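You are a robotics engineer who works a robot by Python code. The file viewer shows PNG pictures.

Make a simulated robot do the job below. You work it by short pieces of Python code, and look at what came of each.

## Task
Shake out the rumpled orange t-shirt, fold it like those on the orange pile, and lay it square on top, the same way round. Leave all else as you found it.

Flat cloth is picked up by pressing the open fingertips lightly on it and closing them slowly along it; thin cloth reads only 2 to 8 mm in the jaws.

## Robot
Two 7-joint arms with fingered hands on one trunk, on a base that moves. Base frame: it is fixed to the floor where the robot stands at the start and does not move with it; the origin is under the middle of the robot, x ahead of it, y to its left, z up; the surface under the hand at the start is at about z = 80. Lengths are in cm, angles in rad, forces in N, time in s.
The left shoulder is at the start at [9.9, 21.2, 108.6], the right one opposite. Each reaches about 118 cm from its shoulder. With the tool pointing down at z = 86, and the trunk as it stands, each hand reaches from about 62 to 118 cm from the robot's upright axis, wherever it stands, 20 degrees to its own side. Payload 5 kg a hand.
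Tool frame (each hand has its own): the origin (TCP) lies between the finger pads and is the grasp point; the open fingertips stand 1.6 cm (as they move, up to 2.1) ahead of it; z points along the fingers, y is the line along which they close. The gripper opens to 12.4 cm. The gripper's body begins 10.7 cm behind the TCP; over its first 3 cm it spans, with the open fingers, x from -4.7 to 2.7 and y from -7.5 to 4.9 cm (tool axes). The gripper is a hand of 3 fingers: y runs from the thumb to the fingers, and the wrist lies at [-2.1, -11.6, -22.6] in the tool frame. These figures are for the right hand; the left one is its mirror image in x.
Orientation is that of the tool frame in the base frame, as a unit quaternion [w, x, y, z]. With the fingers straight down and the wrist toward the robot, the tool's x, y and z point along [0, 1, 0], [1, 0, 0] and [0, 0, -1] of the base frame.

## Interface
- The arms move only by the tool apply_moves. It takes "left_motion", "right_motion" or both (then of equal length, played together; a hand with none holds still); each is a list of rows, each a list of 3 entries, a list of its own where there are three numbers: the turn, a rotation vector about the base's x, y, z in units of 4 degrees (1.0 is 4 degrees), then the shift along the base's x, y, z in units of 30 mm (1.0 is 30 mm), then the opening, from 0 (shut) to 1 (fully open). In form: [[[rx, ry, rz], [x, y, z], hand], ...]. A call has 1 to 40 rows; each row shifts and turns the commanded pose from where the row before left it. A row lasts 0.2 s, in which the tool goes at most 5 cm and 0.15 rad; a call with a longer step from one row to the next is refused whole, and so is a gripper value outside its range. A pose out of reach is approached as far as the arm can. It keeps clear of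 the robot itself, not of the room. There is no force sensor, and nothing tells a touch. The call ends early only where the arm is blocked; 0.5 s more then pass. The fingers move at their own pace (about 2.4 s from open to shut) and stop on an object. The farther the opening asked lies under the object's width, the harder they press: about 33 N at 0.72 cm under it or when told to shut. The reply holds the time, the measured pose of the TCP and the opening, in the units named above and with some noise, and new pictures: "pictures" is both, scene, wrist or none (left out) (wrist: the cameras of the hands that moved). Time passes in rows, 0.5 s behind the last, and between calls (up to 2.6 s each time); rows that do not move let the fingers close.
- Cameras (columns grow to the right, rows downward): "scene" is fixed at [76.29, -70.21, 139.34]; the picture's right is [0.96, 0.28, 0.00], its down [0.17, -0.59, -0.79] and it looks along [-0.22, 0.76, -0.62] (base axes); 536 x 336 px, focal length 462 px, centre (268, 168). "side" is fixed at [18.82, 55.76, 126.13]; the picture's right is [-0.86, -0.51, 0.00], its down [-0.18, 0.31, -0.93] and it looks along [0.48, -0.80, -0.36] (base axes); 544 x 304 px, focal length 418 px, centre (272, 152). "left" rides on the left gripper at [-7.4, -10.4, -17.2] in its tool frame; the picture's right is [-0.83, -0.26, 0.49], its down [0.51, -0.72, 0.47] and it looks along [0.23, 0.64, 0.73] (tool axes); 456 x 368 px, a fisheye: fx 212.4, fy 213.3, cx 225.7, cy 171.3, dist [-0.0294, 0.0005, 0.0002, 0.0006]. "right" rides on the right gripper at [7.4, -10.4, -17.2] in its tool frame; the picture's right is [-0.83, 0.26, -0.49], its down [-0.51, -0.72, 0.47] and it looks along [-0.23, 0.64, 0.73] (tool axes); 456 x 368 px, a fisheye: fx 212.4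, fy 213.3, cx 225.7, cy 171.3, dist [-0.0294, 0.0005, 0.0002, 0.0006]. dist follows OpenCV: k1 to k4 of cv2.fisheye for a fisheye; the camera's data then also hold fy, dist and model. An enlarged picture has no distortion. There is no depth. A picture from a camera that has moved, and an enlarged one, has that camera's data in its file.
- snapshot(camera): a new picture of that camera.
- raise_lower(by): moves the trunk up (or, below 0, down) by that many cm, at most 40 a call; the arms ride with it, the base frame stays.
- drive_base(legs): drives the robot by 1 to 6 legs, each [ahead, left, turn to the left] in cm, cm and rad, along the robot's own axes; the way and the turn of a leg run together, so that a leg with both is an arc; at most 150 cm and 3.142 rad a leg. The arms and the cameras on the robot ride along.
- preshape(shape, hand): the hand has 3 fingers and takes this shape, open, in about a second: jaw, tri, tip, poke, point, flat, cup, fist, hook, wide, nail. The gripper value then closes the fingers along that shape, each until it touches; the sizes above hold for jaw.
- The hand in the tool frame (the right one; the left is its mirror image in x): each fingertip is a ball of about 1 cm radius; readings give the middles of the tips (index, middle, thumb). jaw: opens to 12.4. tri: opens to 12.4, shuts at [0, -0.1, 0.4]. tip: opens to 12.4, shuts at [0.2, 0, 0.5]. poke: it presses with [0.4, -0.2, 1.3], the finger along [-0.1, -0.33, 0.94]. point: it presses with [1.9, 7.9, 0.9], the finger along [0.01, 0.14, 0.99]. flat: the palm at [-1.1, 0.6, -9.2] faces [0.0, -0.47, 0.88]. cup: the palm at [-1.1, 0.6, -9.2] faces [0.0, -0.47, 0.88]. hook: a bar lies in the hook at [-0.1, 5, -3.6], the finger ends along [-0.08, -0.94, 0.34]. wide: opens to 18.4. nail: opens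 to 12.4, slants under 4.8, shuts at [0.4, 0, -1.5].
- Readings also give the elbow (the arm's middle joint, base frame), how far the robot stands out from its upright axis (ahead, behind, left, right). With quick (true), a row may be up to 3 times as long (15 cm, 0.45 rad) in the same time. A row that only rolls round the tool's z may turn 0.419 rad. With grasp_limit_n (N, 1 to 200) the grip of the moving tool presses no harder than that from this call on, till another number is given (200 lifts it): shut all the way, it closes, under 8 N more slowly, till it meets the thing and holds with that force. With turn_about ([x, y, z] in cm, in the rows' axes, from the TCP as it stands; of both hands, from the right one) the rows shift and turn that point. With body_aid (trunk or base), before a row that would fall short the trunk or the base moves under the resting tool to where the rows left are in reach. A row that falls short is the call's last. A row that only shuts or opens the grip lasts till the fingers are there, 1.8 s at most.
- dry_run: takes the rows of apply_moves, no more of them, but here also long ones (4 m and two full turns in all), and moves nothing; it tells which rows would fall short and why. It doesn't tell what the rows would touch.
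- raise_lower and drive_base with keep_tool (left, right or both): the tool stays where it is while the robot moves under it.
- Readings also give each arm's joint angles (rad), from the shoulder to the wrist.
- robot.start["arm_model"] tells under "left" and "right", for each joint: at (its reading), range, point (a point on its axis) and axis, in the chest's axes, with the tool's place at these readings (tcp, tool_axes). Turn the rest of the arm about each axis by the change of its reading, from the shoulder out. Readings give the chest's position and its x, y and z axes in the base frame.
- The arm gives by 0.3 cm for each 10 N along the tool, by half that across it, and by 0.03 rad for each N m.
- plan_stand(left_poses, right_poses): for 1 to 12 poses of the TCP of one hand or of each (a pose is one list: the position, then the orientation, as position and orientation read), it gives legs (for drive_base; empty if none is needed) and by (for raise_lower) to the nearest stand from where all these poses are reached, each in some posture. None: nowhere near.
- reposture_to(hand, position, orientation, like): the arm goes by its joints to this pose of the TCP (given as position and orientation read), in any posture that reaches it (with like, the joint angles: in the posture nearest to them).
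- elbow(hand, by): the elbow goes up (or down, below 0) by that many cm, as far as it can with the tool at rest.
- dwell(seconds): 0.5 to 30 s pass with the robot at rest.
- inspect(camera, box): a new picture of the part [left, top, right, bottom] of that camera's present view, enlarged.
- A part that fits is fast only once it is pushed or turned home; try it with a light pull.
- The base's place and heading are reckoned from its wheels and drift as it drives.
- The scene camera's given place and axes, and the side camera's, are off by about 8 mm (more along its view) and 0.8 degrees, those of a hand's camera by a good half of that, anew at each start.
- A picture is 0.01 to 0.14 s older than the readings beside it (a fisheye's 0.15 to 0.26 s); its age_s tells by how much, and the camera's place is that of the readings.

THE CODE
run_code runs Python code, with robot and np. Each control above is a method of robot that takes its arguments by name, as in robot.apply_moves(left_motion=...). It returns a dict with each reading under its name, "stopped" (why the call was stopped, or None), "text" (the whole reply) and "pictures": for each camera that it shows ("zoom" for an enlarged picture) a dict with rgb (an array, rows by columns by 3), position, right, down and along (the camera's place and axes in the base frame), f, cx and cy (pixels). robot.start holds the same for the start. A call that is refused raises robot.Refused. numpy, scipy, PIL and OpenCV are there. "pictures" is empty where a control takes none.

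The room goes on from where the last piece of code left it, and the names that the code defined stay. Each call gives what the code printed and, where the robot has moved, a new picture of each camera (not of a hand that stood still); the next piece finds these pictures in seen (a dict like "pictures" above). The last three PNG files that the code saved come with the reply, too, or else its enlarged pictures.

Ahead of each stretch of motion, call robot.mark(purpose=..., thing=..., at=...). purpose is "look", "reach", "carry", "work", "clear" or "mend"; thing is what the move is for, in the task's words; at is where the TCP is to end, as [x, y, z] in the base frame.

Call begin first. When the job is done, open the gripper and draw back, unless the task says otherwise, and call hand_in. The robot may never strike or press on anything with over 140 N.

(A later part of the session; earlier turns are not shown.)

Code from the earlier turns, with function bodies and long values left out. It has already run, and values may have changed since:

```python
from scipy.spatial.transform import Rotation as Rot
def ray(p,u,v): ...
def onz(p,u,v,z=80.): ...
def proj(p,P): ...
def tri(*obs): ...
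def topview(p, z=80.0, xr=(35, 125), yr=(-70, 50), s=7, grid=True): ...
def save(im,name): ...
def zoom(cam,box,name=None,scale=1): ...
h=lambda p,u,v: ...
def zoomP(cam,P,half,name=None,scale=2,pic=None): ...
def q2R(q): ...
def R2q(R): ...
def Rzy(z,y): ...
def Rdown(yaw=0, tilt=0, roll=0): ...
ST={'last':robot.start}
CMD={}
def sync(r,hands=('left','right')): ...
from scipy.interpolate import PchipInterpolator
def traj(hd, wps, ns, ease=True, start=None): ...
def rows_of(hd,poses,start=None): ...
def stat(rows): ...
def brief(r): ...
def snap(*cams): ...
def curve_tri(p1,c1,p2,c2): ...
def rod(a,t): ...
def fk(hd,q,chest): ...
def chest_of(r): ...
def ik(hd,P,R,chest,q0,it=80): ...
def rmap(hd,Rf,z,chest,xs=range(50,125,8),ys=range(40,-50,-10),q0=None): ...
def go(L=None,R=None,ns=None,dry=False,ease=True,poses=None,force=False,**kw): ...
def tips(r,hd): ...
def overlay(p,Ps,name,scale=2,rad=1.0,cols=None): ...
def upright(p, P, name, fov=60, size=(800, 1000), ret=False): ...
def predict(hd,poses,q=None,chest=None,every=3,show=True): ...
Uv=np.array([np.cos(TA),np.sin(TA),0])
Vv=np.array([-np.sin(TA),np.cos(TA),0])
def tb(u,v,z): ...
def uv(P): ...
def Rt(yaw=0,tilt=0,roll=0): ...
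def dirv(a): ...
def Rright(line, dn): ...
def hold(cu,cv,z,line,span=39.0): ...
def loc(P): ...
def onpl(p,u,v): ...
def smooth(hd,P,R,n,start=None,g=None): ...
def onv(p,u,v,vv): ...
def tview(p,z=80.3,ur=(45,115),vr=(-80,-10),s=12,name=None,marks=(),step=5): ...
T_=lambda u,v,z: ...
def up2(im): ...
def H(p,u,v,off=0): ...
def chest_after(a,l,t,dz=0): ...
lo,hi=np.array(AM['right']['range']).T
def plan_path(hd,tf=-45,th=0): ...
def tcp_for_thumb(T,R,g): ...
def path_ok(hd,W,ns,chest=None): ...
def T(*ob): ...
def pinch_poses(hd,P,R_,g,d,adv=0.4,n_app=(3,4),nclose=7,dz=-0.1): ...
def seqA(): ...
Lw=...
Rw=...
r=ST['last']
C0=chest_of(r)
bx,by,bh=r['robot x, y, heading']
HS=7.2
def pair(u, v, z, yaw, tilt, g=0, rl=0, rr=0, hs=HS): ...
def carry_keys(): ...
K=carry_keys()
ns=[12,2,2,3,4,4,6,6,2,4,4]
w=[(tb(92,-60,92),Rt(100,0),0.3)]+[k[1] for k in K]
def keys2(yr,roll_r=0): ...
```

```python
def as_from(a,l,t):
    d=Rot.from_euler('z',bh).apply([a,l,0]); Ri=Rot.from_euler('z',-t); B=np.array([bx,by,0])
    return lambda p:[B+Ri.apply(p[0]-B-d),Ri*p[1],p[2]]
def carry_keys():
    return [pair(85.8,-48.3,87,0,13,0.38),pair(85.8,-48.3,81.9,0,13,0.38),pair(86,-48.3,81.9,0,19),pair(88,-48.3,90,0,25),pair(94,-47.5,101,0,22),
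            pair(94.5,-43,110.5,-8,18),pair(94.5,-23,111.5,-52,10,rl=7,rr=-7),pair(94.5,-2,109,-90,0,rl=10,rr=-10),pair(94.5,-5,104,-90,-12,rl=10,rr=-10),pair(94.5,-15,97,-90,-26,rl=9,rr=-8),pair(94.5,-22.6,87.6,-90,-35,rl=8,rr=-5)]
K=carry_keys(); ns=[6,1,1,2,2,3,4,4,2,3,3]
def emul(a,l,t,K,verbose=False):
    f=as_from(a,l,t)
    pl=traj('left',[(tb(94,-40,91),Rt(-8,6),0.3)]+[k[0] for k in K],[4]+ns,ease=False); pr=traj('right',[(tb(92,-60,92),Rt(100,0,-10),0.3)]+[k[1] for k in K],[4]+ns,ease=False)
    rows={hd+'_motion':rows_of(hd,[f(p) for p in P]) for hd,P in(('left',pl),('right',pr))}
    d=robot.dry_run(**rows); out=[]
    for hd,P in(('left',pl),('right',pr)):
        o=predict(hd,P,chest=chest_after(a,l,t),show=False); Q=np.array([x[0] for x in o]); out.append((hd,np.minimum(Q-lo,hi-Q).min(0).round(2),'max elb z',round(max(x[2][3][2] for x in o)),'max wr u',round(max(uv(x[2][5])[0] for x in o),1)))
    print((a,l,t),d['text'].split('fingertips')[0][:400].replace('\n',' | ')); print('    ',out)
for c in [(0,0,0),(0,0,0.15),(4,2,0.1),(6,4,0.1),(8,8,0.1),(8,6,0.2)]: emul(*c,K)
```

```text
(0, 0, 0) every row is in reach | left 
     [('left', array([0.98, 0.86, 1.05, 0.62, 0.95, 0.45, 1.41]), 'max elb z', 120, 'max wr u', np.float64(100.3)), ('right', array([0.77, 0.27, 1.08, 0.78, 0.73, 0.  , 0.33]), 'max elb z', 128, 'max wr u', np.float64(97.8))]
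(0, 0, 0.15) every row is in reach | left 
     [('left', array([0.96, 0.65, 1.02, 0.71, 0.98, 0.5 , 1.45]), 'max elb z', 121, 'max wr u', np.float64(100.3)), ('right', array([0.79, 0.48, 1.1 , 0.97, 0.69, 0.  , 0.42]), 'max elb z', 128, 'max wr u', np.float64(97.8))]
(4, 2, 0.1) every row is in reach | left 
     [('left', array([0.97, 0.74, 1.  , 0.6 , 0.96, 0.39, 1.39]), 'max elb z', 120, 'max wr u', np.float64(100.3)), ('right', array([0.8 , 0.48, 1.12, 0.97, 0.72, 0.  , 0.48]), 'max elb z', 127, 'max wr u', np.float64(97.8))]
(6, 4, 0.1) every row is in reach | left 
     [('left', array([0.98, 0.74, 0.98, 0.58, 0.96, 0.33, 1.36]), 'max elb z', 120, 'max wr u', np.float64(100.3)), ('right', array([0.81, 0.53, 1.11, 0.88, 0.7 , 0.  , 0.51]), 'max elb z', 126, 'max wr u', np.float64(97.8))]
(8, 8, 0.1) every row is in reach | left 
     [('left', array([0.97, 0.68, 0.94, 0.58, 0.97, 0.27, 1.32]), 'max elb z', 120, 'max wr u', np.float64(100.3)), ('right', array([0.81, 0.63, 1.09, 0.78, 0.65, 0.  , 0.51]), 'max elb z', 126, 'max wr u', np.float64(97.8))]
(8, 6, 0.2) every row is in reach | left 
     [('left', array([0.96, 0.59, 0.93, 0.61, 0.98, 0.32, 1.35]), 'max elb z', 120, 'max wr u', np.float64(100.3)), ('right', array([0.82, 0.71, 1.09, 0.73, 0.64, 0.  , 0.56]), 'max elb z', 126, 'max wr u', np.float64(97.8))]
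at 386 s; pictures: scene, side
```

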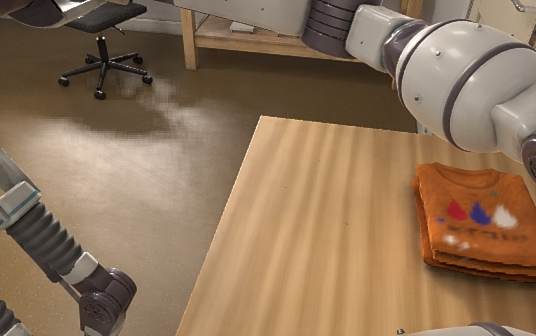

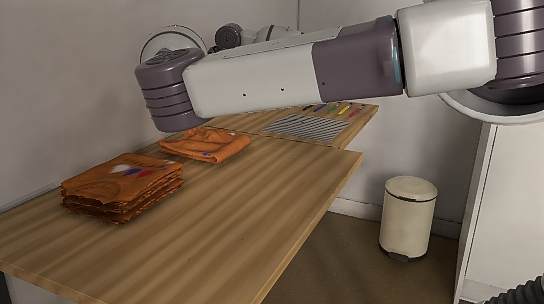

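```python
G=0.39
RLg=Rt(0,15); RRg=Rt(180,-13)
PL=tcp_for_thumb(tb(82.4,-41.2,80.95),RLg,G)
d=G*12.4/2+1.05; PR=tb(82.3,-55.4,80.95)-RRg.apply([0,d,0.5])
print(np.round(uv(PL),2),np.round(uv(PR),2), 'L fingers',np.round(uv(PL+RLg.apply([0,d,0.5])),1),'R thumb',np.round(uv(PR+RRg.apply([0,-d,0.35])),1))
Lw=[(tb(96,-40,91.5),Rt(-10,5),0.28),(tb(89,-40.3,90.5),Rt(-4,11),0.36),(PL+[0,0,5],RLg,G)]
Rw=[(tb(96,-58,92),Rt(70,0,-8),0.28),(tb(89,-58,91),Rt(128,-8,-12),0.36),(PR+[0,0,5],RRg,G)]
ns_=[8,8,8]
e,mg,o=path_ok('right',Rw,ns_); print(round(e,3),mg.round(2),'max wrist u',round(max(uv(x[2][5])[0] for x in o),1))
if go(L=Lw,R=Rw,ns=ns_,dry=True):
    robot.mark(purpose='reach',thing='both corners of the fold end of the folded orange t-shirt',at=[float(x) for x in PL])
    r=go(L=Lw,R=Rw,ns=ns_,grasp_limit_n=18)
    S=snap()
    for hd in('left','right'): print(hd,np.round([uv(p) for p in tips(r,hd)],2))
    zs=zoomP('side',tb(90,-48,84),70,'z1.png',2)
    a=tview(S['left'],81.6,(70,114),(-66,-32),14); b=tview(S['right'],81.6,(70,114),(-66,-32),14)
    save(np.hstack([a,b]),'tv.png')
```

```text
[ 85.66 -41.2   82.19] [ 85.57 -55.4   82.22] L fingers [ 89.1 -41.2  82.6] R thumb [ 89.  -55.4  82.7]
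0.0 [1.2  0.78 1.32 1.04 1.26 0.   0.43] max wrist u 92.4
{'left': (24, 1.2, 0.019), 'right': (24, 1.2, 0.125)}
every row is in reach
{'left': (24, 1.2, 0.019), 'right': (24, 1.2, 0.125)}
t 390.9 stopped None
  left [ 89.49 -32.27  87.09] z [ 0.25  0.03 -0.97] y [0.96 0.1  0.25] gap 4.73 q [ 1.67  0.53 -1.44  1.88  0.32 -1.56  1.52] elb [ 62.88  11.45 105.51]
  right [ 90.83 -46.35  87.23] z [ 0.23  0.03 -0.97] y [-0.97 -0.1  -0.23] gap 4.77 q [ 1.92  0.4  -1.52  1.16  1.67 -1.85 -2.57] elb [ 59.43 -67.39 115.39]
left [[ 89.06 -42.19  87.4 ]
 [ 89.06 -39.68  87.5 ]
 [ 82.43 -41.3   85.91]]
right [[ 82.39 -56.28  85.97]
 [ 82.41 -53.81  85.97]
 [ 89.08 -55.47  87.68]]
at 391 s; pictures: scene, right, left, side, z1.png, tv.png
```

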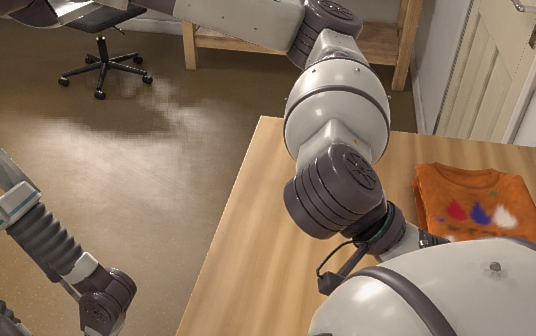

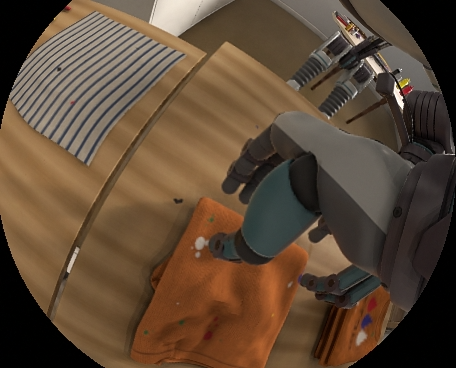

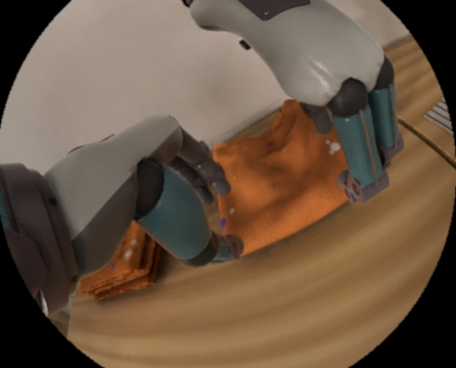

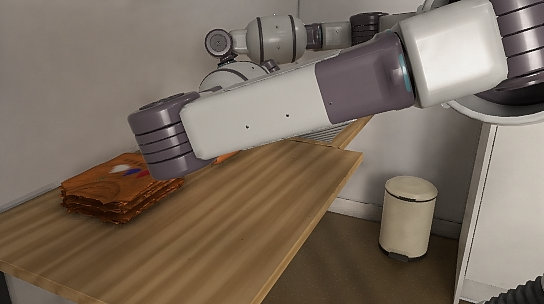

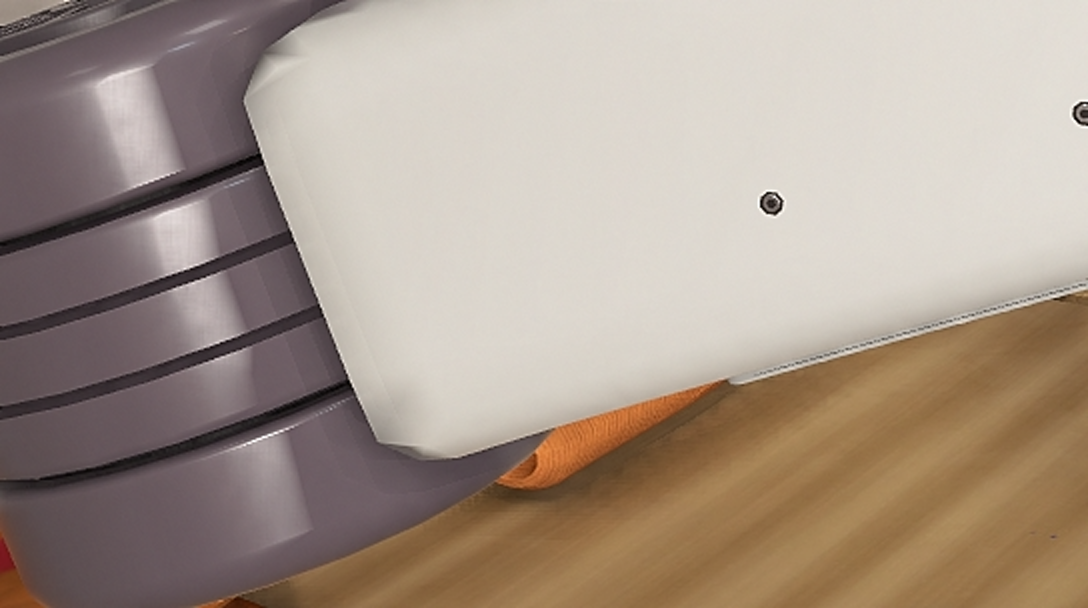

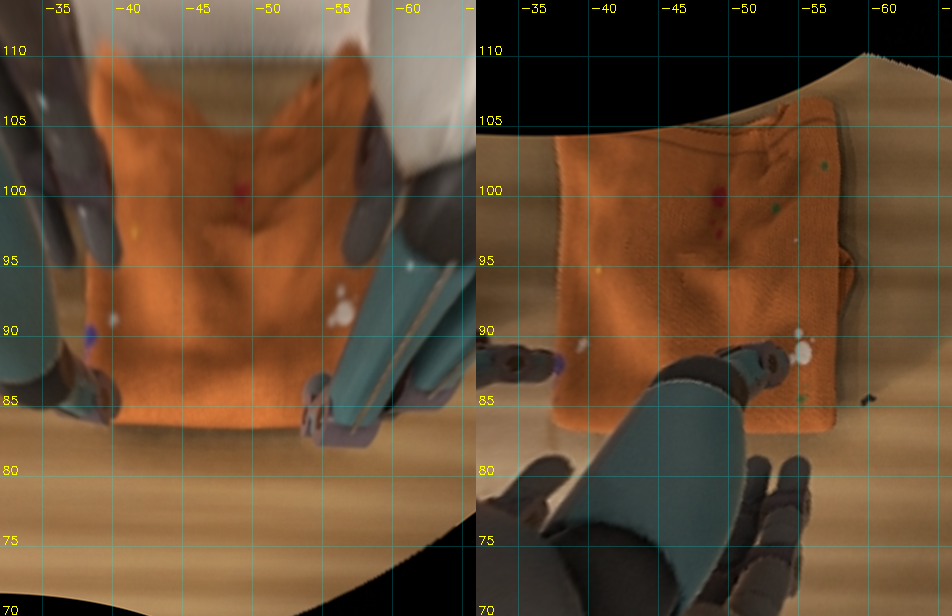

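```python
PL2=PL-0.1*Uv; PR2=PR-0.1*Uv
pl=traj('left',[(PL2,RLg,G)],[5]); pr=traj('right',[(PR2,RRg,G)],[5]); pl+=[list(pl[-1])]; pr+=[list(pr[-1])]
pl+=traj('left',[(PL2+0.3*Uv+[0,0,-0.2],Rt(0,17),0.0),(None,None,0)],[11,2],start=pl[-1])
pr+=traj('right',[(PR2+0.3*Uv+[0,0,-0.2],Rt(180,-16),0.0),(None,None,0)],[11,2],start=pr[-1])
if go(poses={'left':pl,'right':pr},dry=True):
    r=go(poses={'left':pl,'right':pr},grasp_limit_n=18)
    S=snap()
    for hd in('left','right'): print(hd,np.round([uv(p) for p in tips(r,hd)],2))
    a=zoomP('left',tb(86,-48,83),90,'z1.png',2); b=zoomP('right',tb(87,-54,83),75,'z2.png',2)
```

```text
{'left': (19, 1.48, 0.003), 'right': (19, 1.48, 0.005)}
every row is in reach
{'left': (19, 1.48, 0.003), 'right': (19, 1.48, 0.005)}
t 394.8 stopped None
  left [ 89.64 -32.14  81.9 ] z [ 0.29  0.02 -0.96] y [0.95 0.1  0.29] gap 1.45 q [ 1.61  0.52 -1.49  1.84  0.21 -1.5   1.57] elb [ 62.13  11.35 103.04]
  right [ 91.03 -46.25  82.11] z [ 0.28  0.03 -0.96] y [-0.95 -0.11 -0.28] gap 1.13 q [ 1.87  0.41 -1.55  1.18  1.61 -1.75 -2.58] elb [ 58.69 -67.65 113.49]
left [[ 87.37 -42.06  81.97]
 [ 87.3  -39.67  81.88]
 [ 84.99 -41.34  81.49]]
right [[ 84.65 -56.13  81.35]
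 [ 84.61 -53.83  81.35]
 [ 86.9  -55.51  82.16]]
at 395 s; pictures: scene, right, left, side, z1.png, z2.png
```

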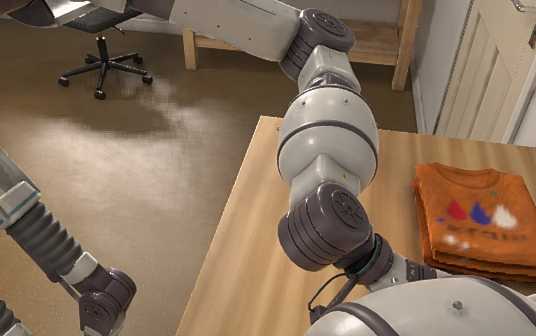

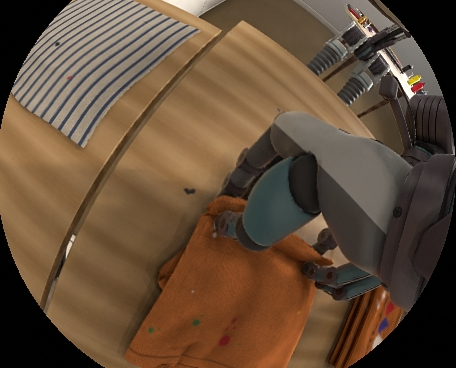

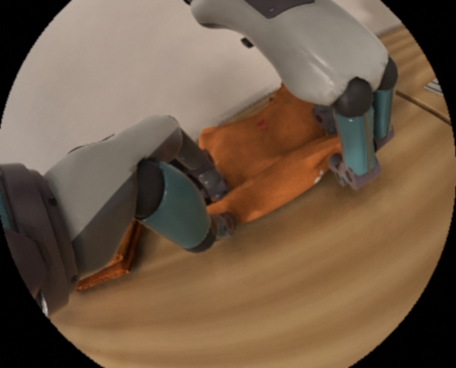

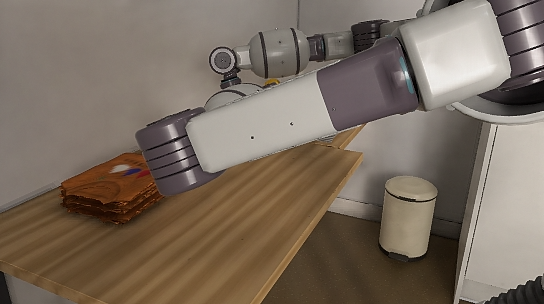

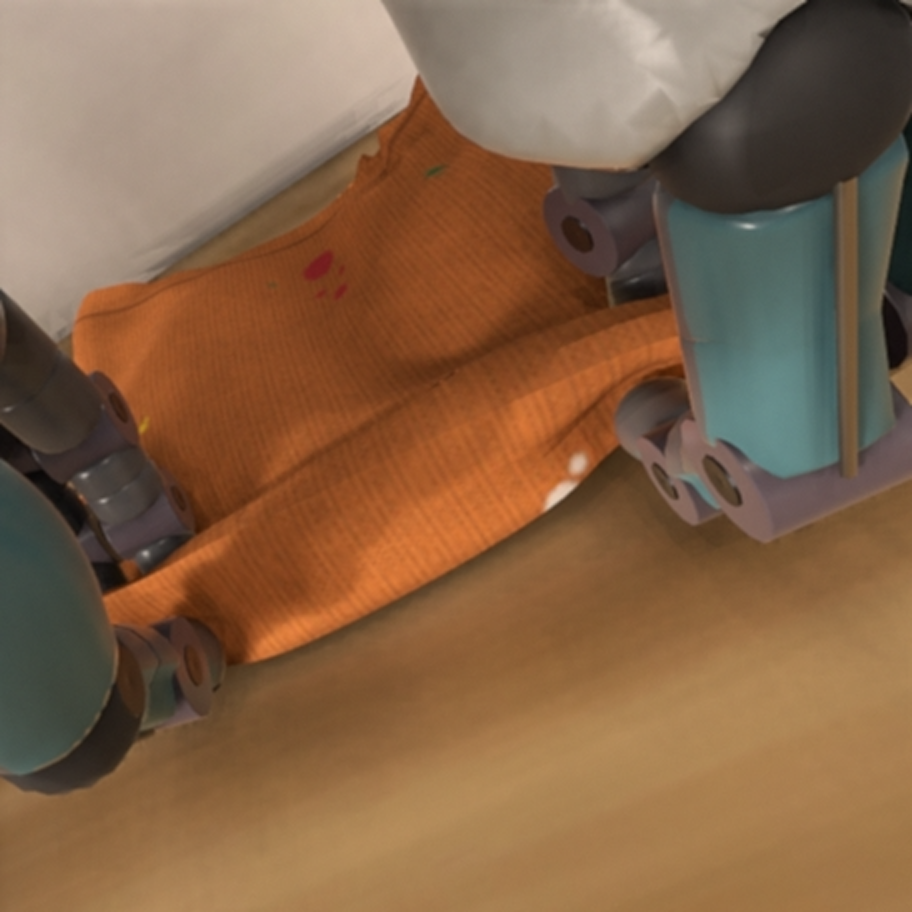

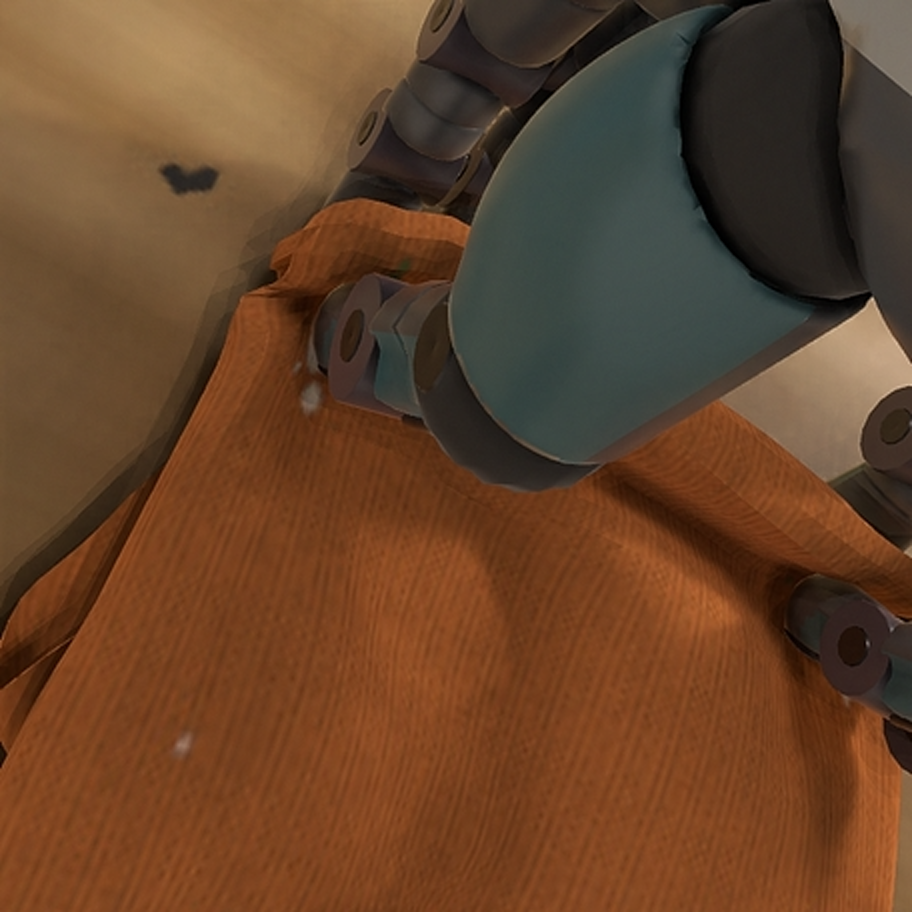

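```python
def pair_path(keys,ns):
    # keys: (u,v,z,yaw,tilt,roll,hs) of the pair; rigid per-row poses
    A=np.array(keys,float); Tn=np.concatenate([[0],np.cumsum(ns)]); t=np.arange(1,Tn[-1]+1)
    X=PchipInterpolator(np.concatenate([[-1],Tn,[Tn[-1]+1]]),np.vstack([A[0],A,A[-1]]))(t)
    P=[pair(x[0],x[1],x[2],x[3],x[4],0,x[5],-x[5],x[6]) for x in X]
    return {'left':[list(p[0]) for p in P],'right':[list(p[1]) for p in P]}
k0=(85.83,-48.3,82.0,0,16.5,0,7.1)
k1=(94.5,-48.0,101,0,21,0,7.2)
P1=pair_path([k0,(88.3,-48.3,90.5,0,24,0,7.15),k1],[5,5])
k2=(94.3,-15.8,98.5,-88,-24,9,7.2)
P2=pair_path([k1,(94.5,-43,110.5,-9,17,1,7.2),(94.3,-23,111.5,-52,9,7,7.2),(93.8,-1.5,109,-88,1,10,7.2),(93.8,0.2,106.7,-88,-2,10,7.2),(94.0,-6,104.8,-88,-11,10,7.2),k2],[5,8,9,2,4,6])
P3=pair_path([k2,(94.9,-23.2,88,-88,-35,7,7.2)],[6])
full={hd:(P1[hd]+P2[hd]+P3[hd]) for hd in P1}
coarse={hd:full[hd][1::2] for hd in full}
print({hd:stat(rows_of(hd,full[hd])) for hd in full})
ok=go(poses=coarse,dry=True)
if ok:
    robot.mark(purpose='carry',thing='folded orange t-shirt to the top of the orange pile',at=[float(x) for x in P3['left'][-1][0]])
    r=go(poses=P1,grasp_limit_n=18)
    if r['left_finger_gap']>0.85 and r['right_finger_gap']>0.75:
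        r=go(poses=P2,grasp_limit_n=18)
    S=snap()
    c=(CMD['left'][0]+CMD['right'][0])/2+[0,0,-8]
    zs=zoomP('side',c,100,'z1.png',2)
    save(np.hstack([up2(S['left']['rgb']),up2(S['right']['rgb'])]),'hands.png')
```

```text
{'left': (np.float64(3.18), np.float64(0.112)), 'right': (np.float64(3.43), np.float64(0.112))}
{'left': (25, 6.32, 0.22), 'right': (25, 6.74, 0.22)}
every row is in reach
{'left': (10, 3.18, 0.039), 'right': (10, 3.18, 0.039)}
t 397.2 stopped None
  left [ 98.22 -30.85 100.92] z [ 0.36  0.03 -0.93] y [0.93 0.09 0.36] gap 1.36 q [ 1.83  0.52 -1.36  1.77  0.39 -1.52  1.39] elb [ 65.37  11.17 112.75]
  right [ 99.68 -45.18 100.86] z [ 0.35  0.04 -0.93] y [-0.93 -0.09 -0.36] gap 0.73 q [ 2.08  0.27 -1.48  0.9   1.64 -1.9  -2.7 ] elb [ 62.43 -61.52 123.18]
at 398 s; pictures: scene, right, left, side, z1.png, hands.png
```

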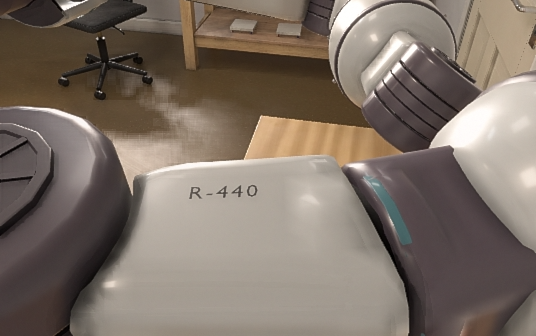

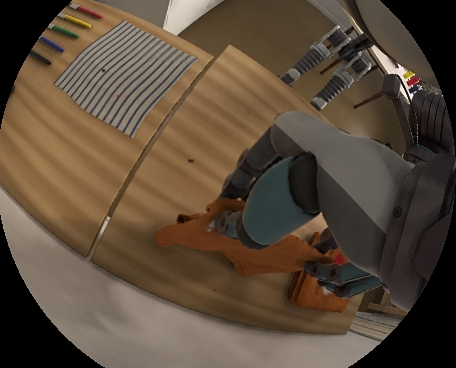

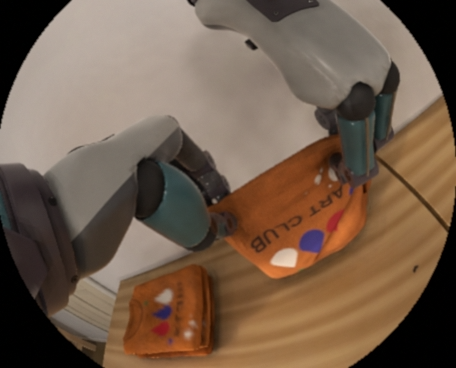

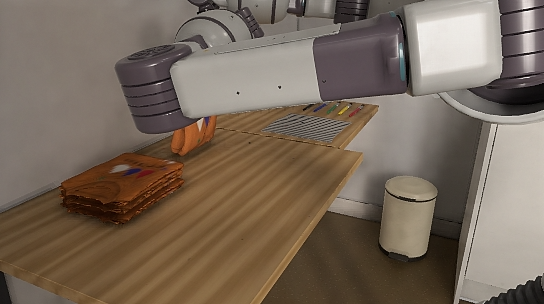

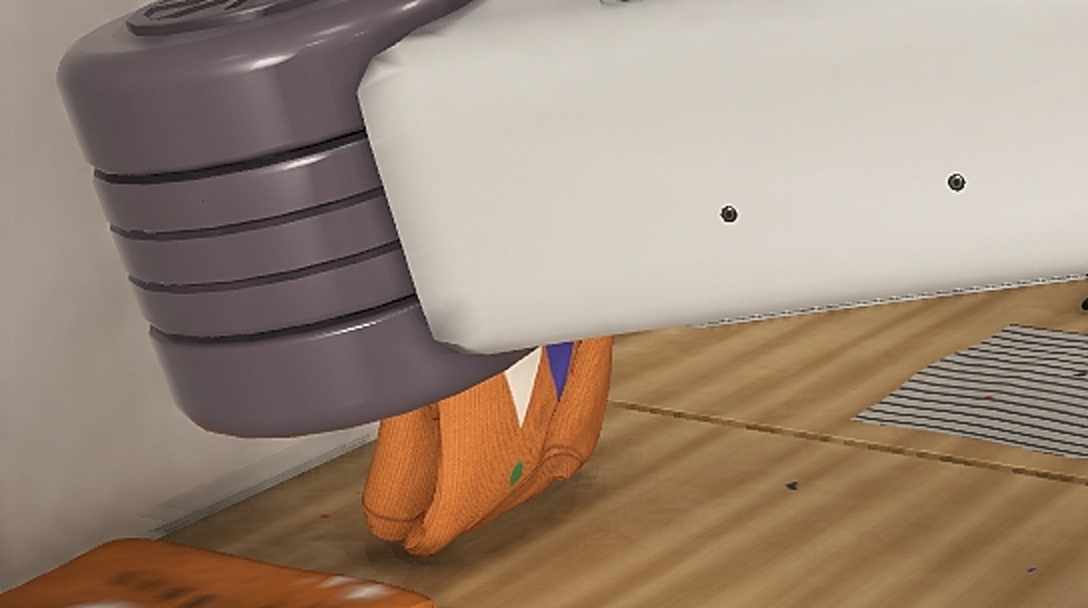

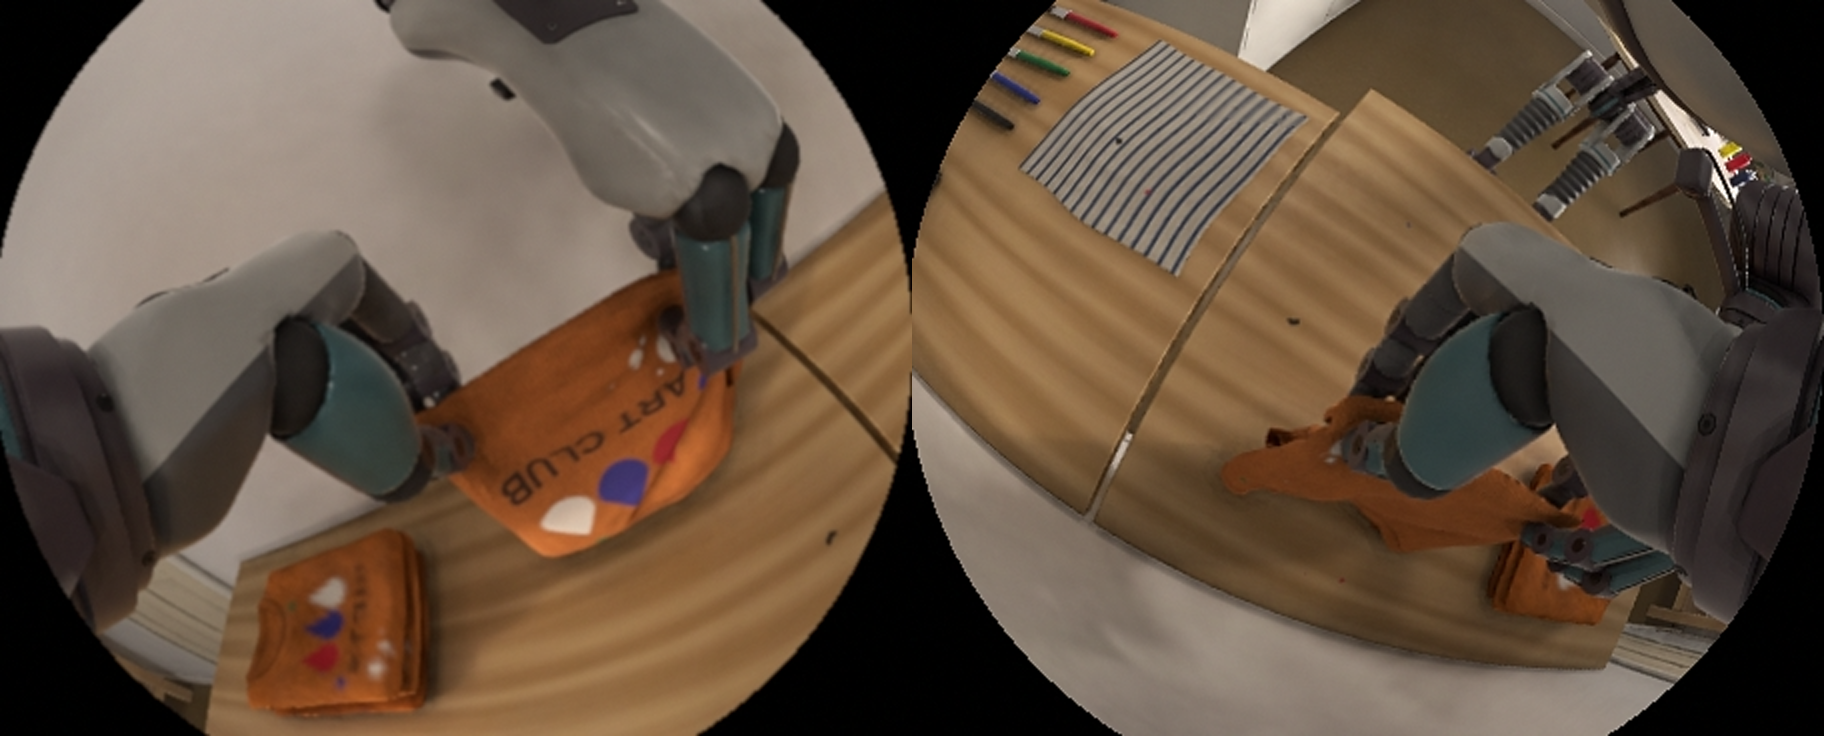

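```python
b=zoomP('right',tb(97,-57,94),50,'z2.png',2)
a=zoomP('left',tb(96,-53,93),65,'z1.png',2)
zs=zoomP('side',tb(99,-46,84),40,'z3.png',2)
```

```text
at 398 s; pictures: z2.png, z1.png, z3.png
```

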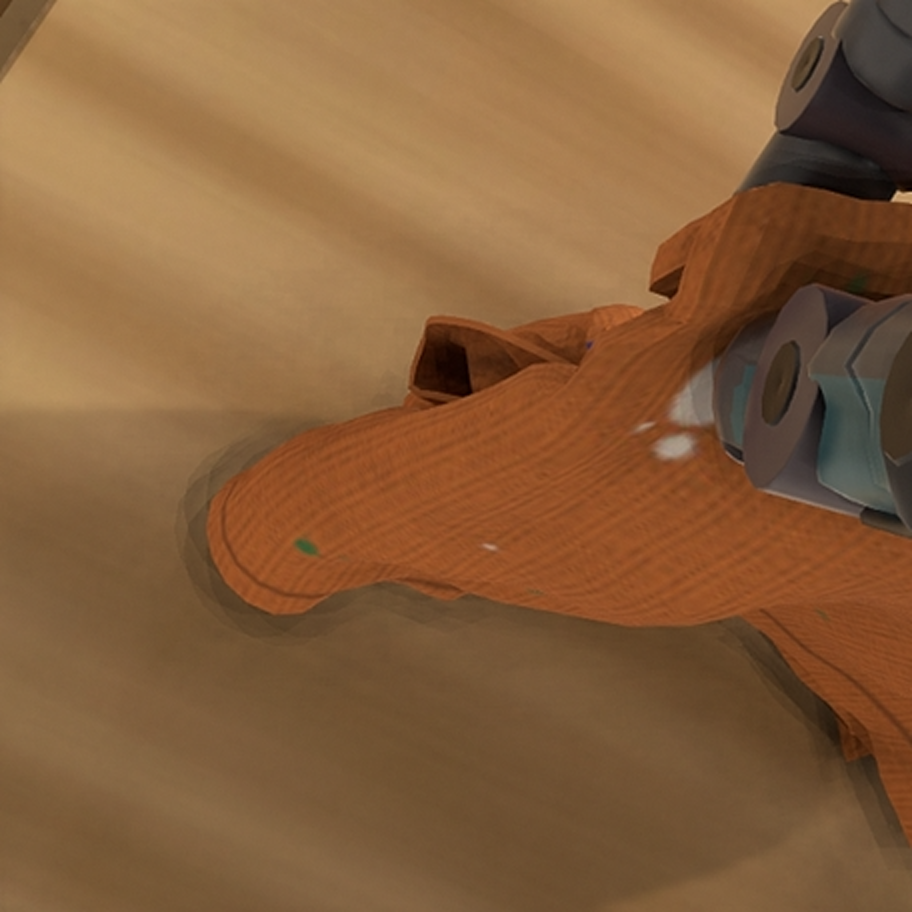

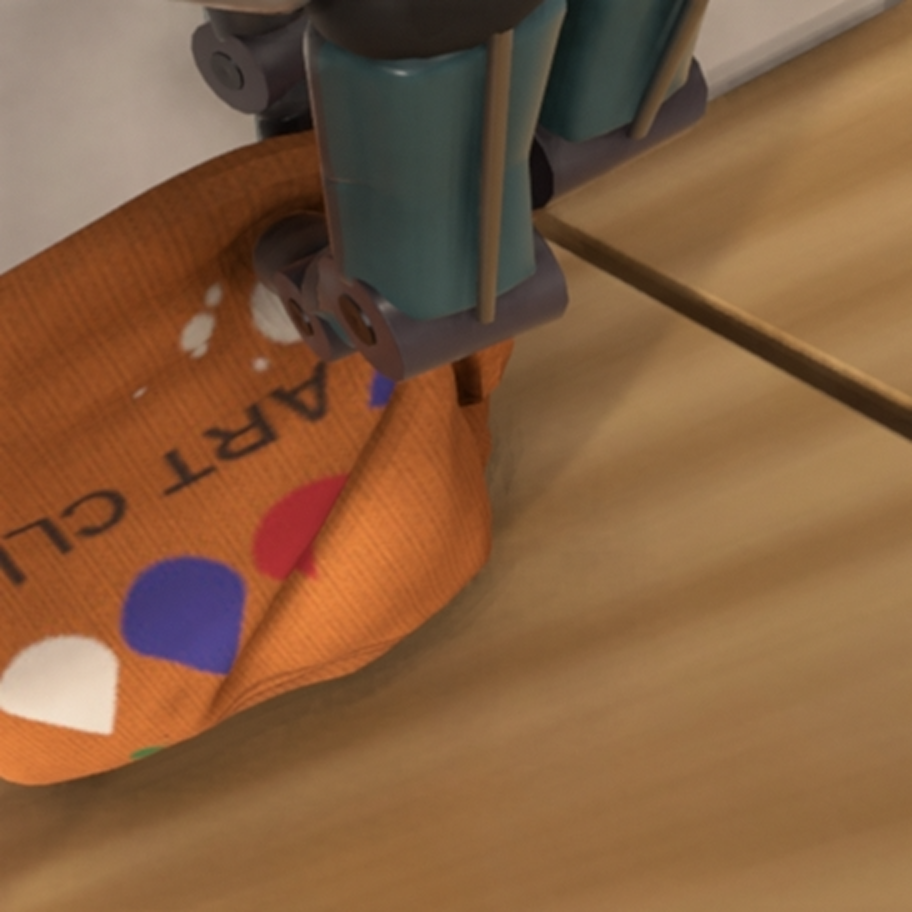

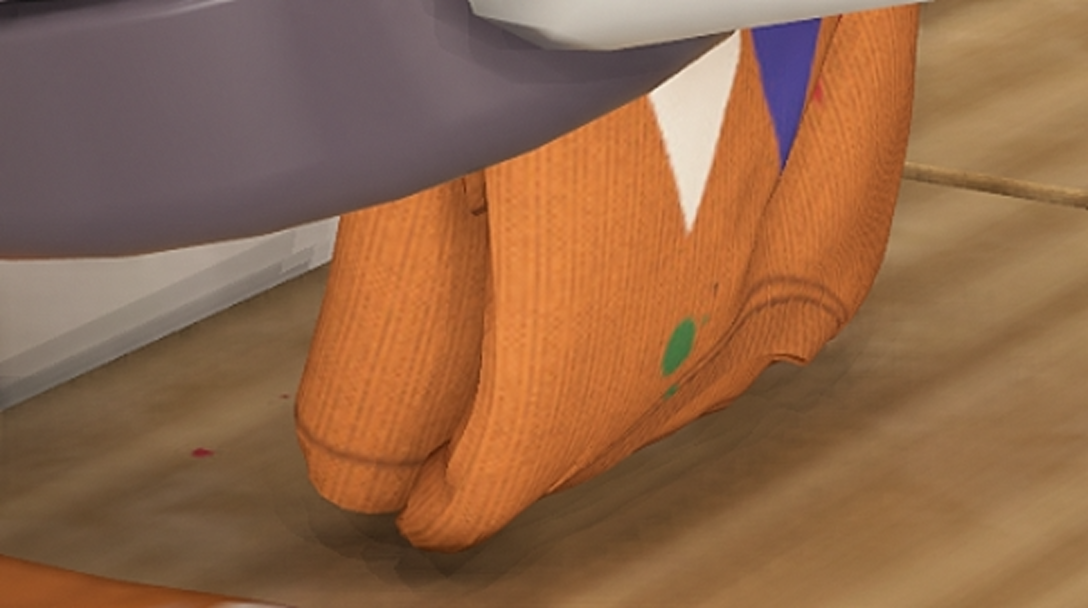

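```python
P2=pair_path([k1,(94.5,-43,110.5,-9,17,1,7.2),(94.3,-23,111.5,-52,9,7,7.2),(93.8,-1.5,109,-88,1,10,7.2),(93.8,0.2,106.7,-88,-2,10,7.2),(94.0,-6,104.6,-88,-11,10,7.2),k2],[4,7,8,2,4,6])
r=go(poses=P2,grasp_limit_n=18)
S=snap()
zs=zoomP('side',tb(94,-12,90),100,'z1.png',2)
save(np.hstack([up2(S['left']['rgb']),up2(S['right']['rgb'])]),'hands.png')
zc=zoom('scene',[376,120,536,300],'z2.png',2)
```

```text
{'left': (31, 3.63, 0.126), 'right': (31, 3.91, 0.126)}
t 405.7 stopped None
  left [102.63  -5.01  98.41] z [ 0.08  0.42 -0.9 ] y [ 0.19 -0.9  -0.4 ] gap 0.78 q [ 1.94  0.69 -1.3   1.22  1.48 -1.45 -0.84] elb [ 63.    18.44 118.49]
  right [88.33 -6.98 98.58] z [ 0.09  0.42 -0.9 ] y [-0.19  0.9   0.4 ] gap 0.66 q [ 1.79  0.23 -1.3   1.31  2.05 -0.92 -1.11] elb [ 61.22 -59.52 110.23]
at 406 s; pictures: scene, right, left, side, z1.png, hands.png, z2.png
```

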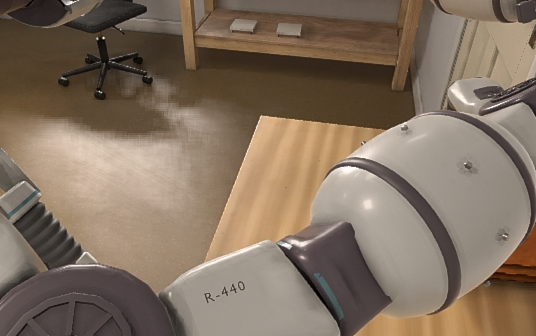

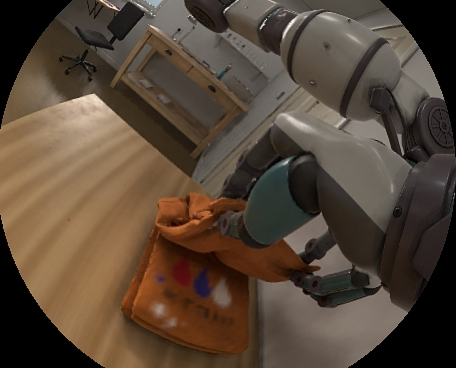

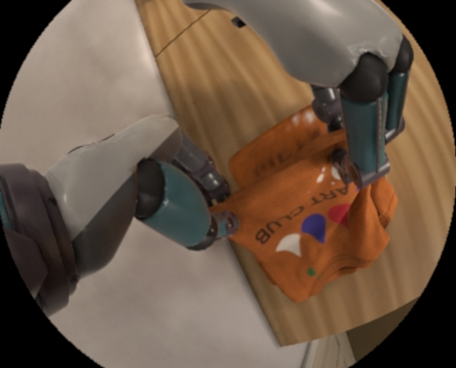

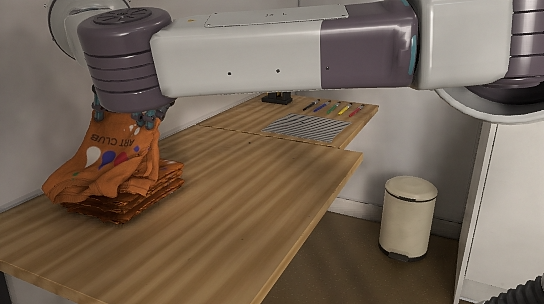

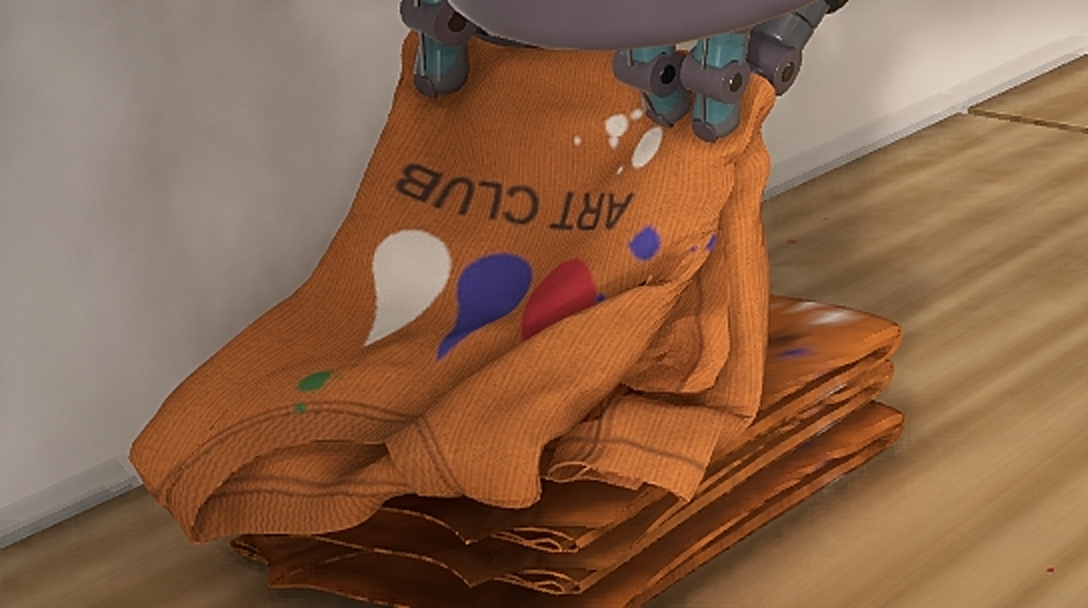

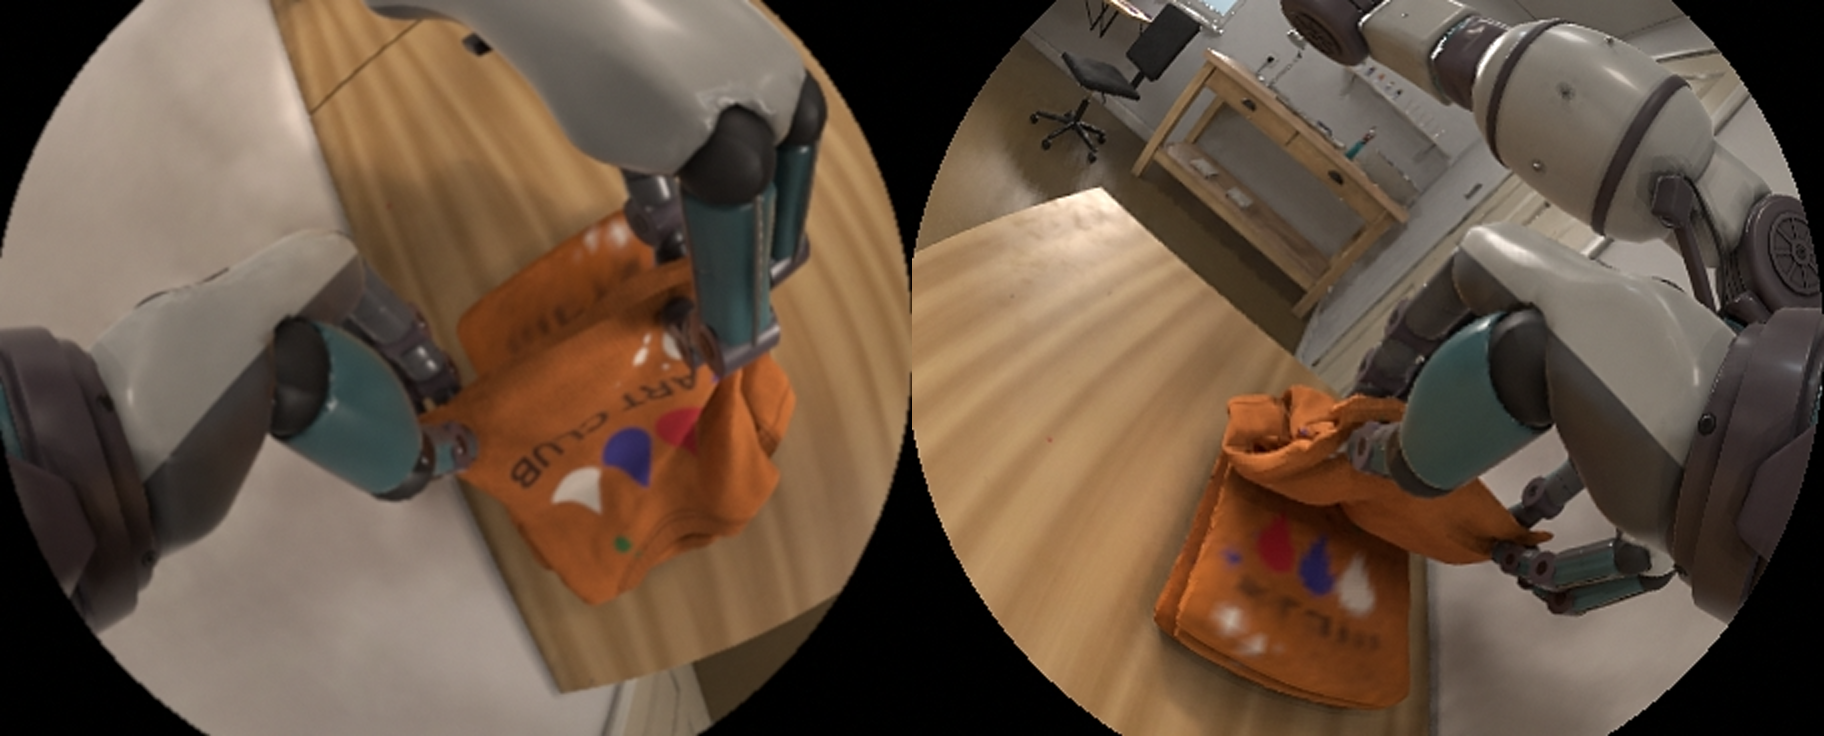

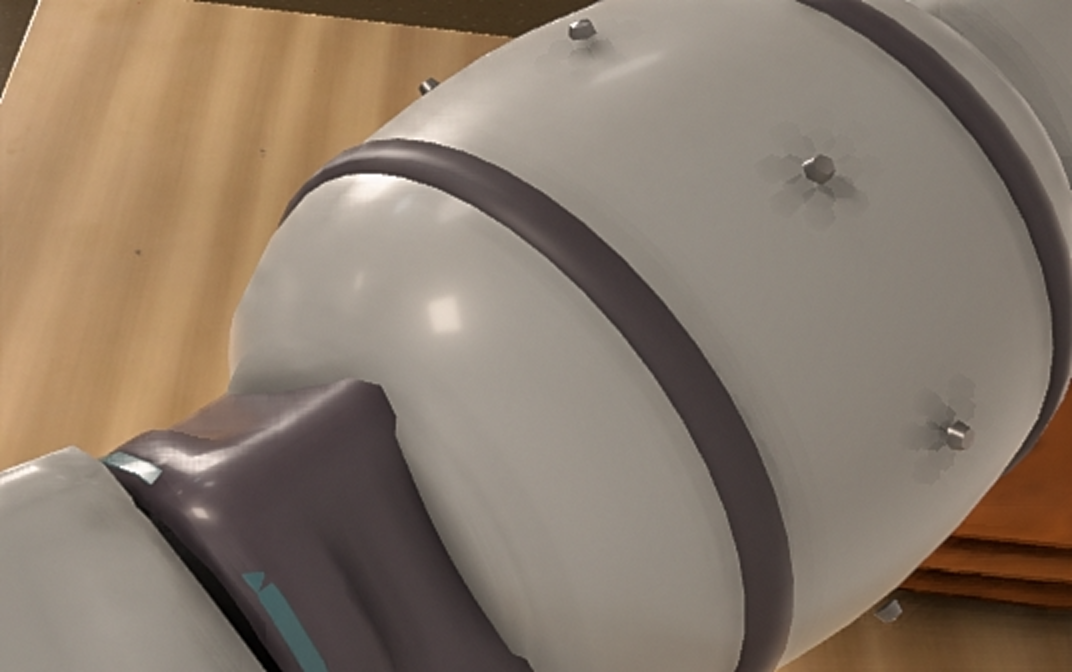

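```python
a=zoomP('left',tb(94,-5,88),65,'z1.png',2)
b=zoomP('right',tb(92,-14,86),85,'z2.png',2)
a2=tview(S['left'],85.5,(78,112),(-32,8),16); b2=tview(S['right'],85,(78,112),(-32,8),16); c2=tview(S['side'],85.5,(78,112),(-32,8),16)
save(np.hstack([a2,b2,c2]),'tv.png')
```

```text
at 406 s; pictures: z1.png, z2.png, tv.png
```

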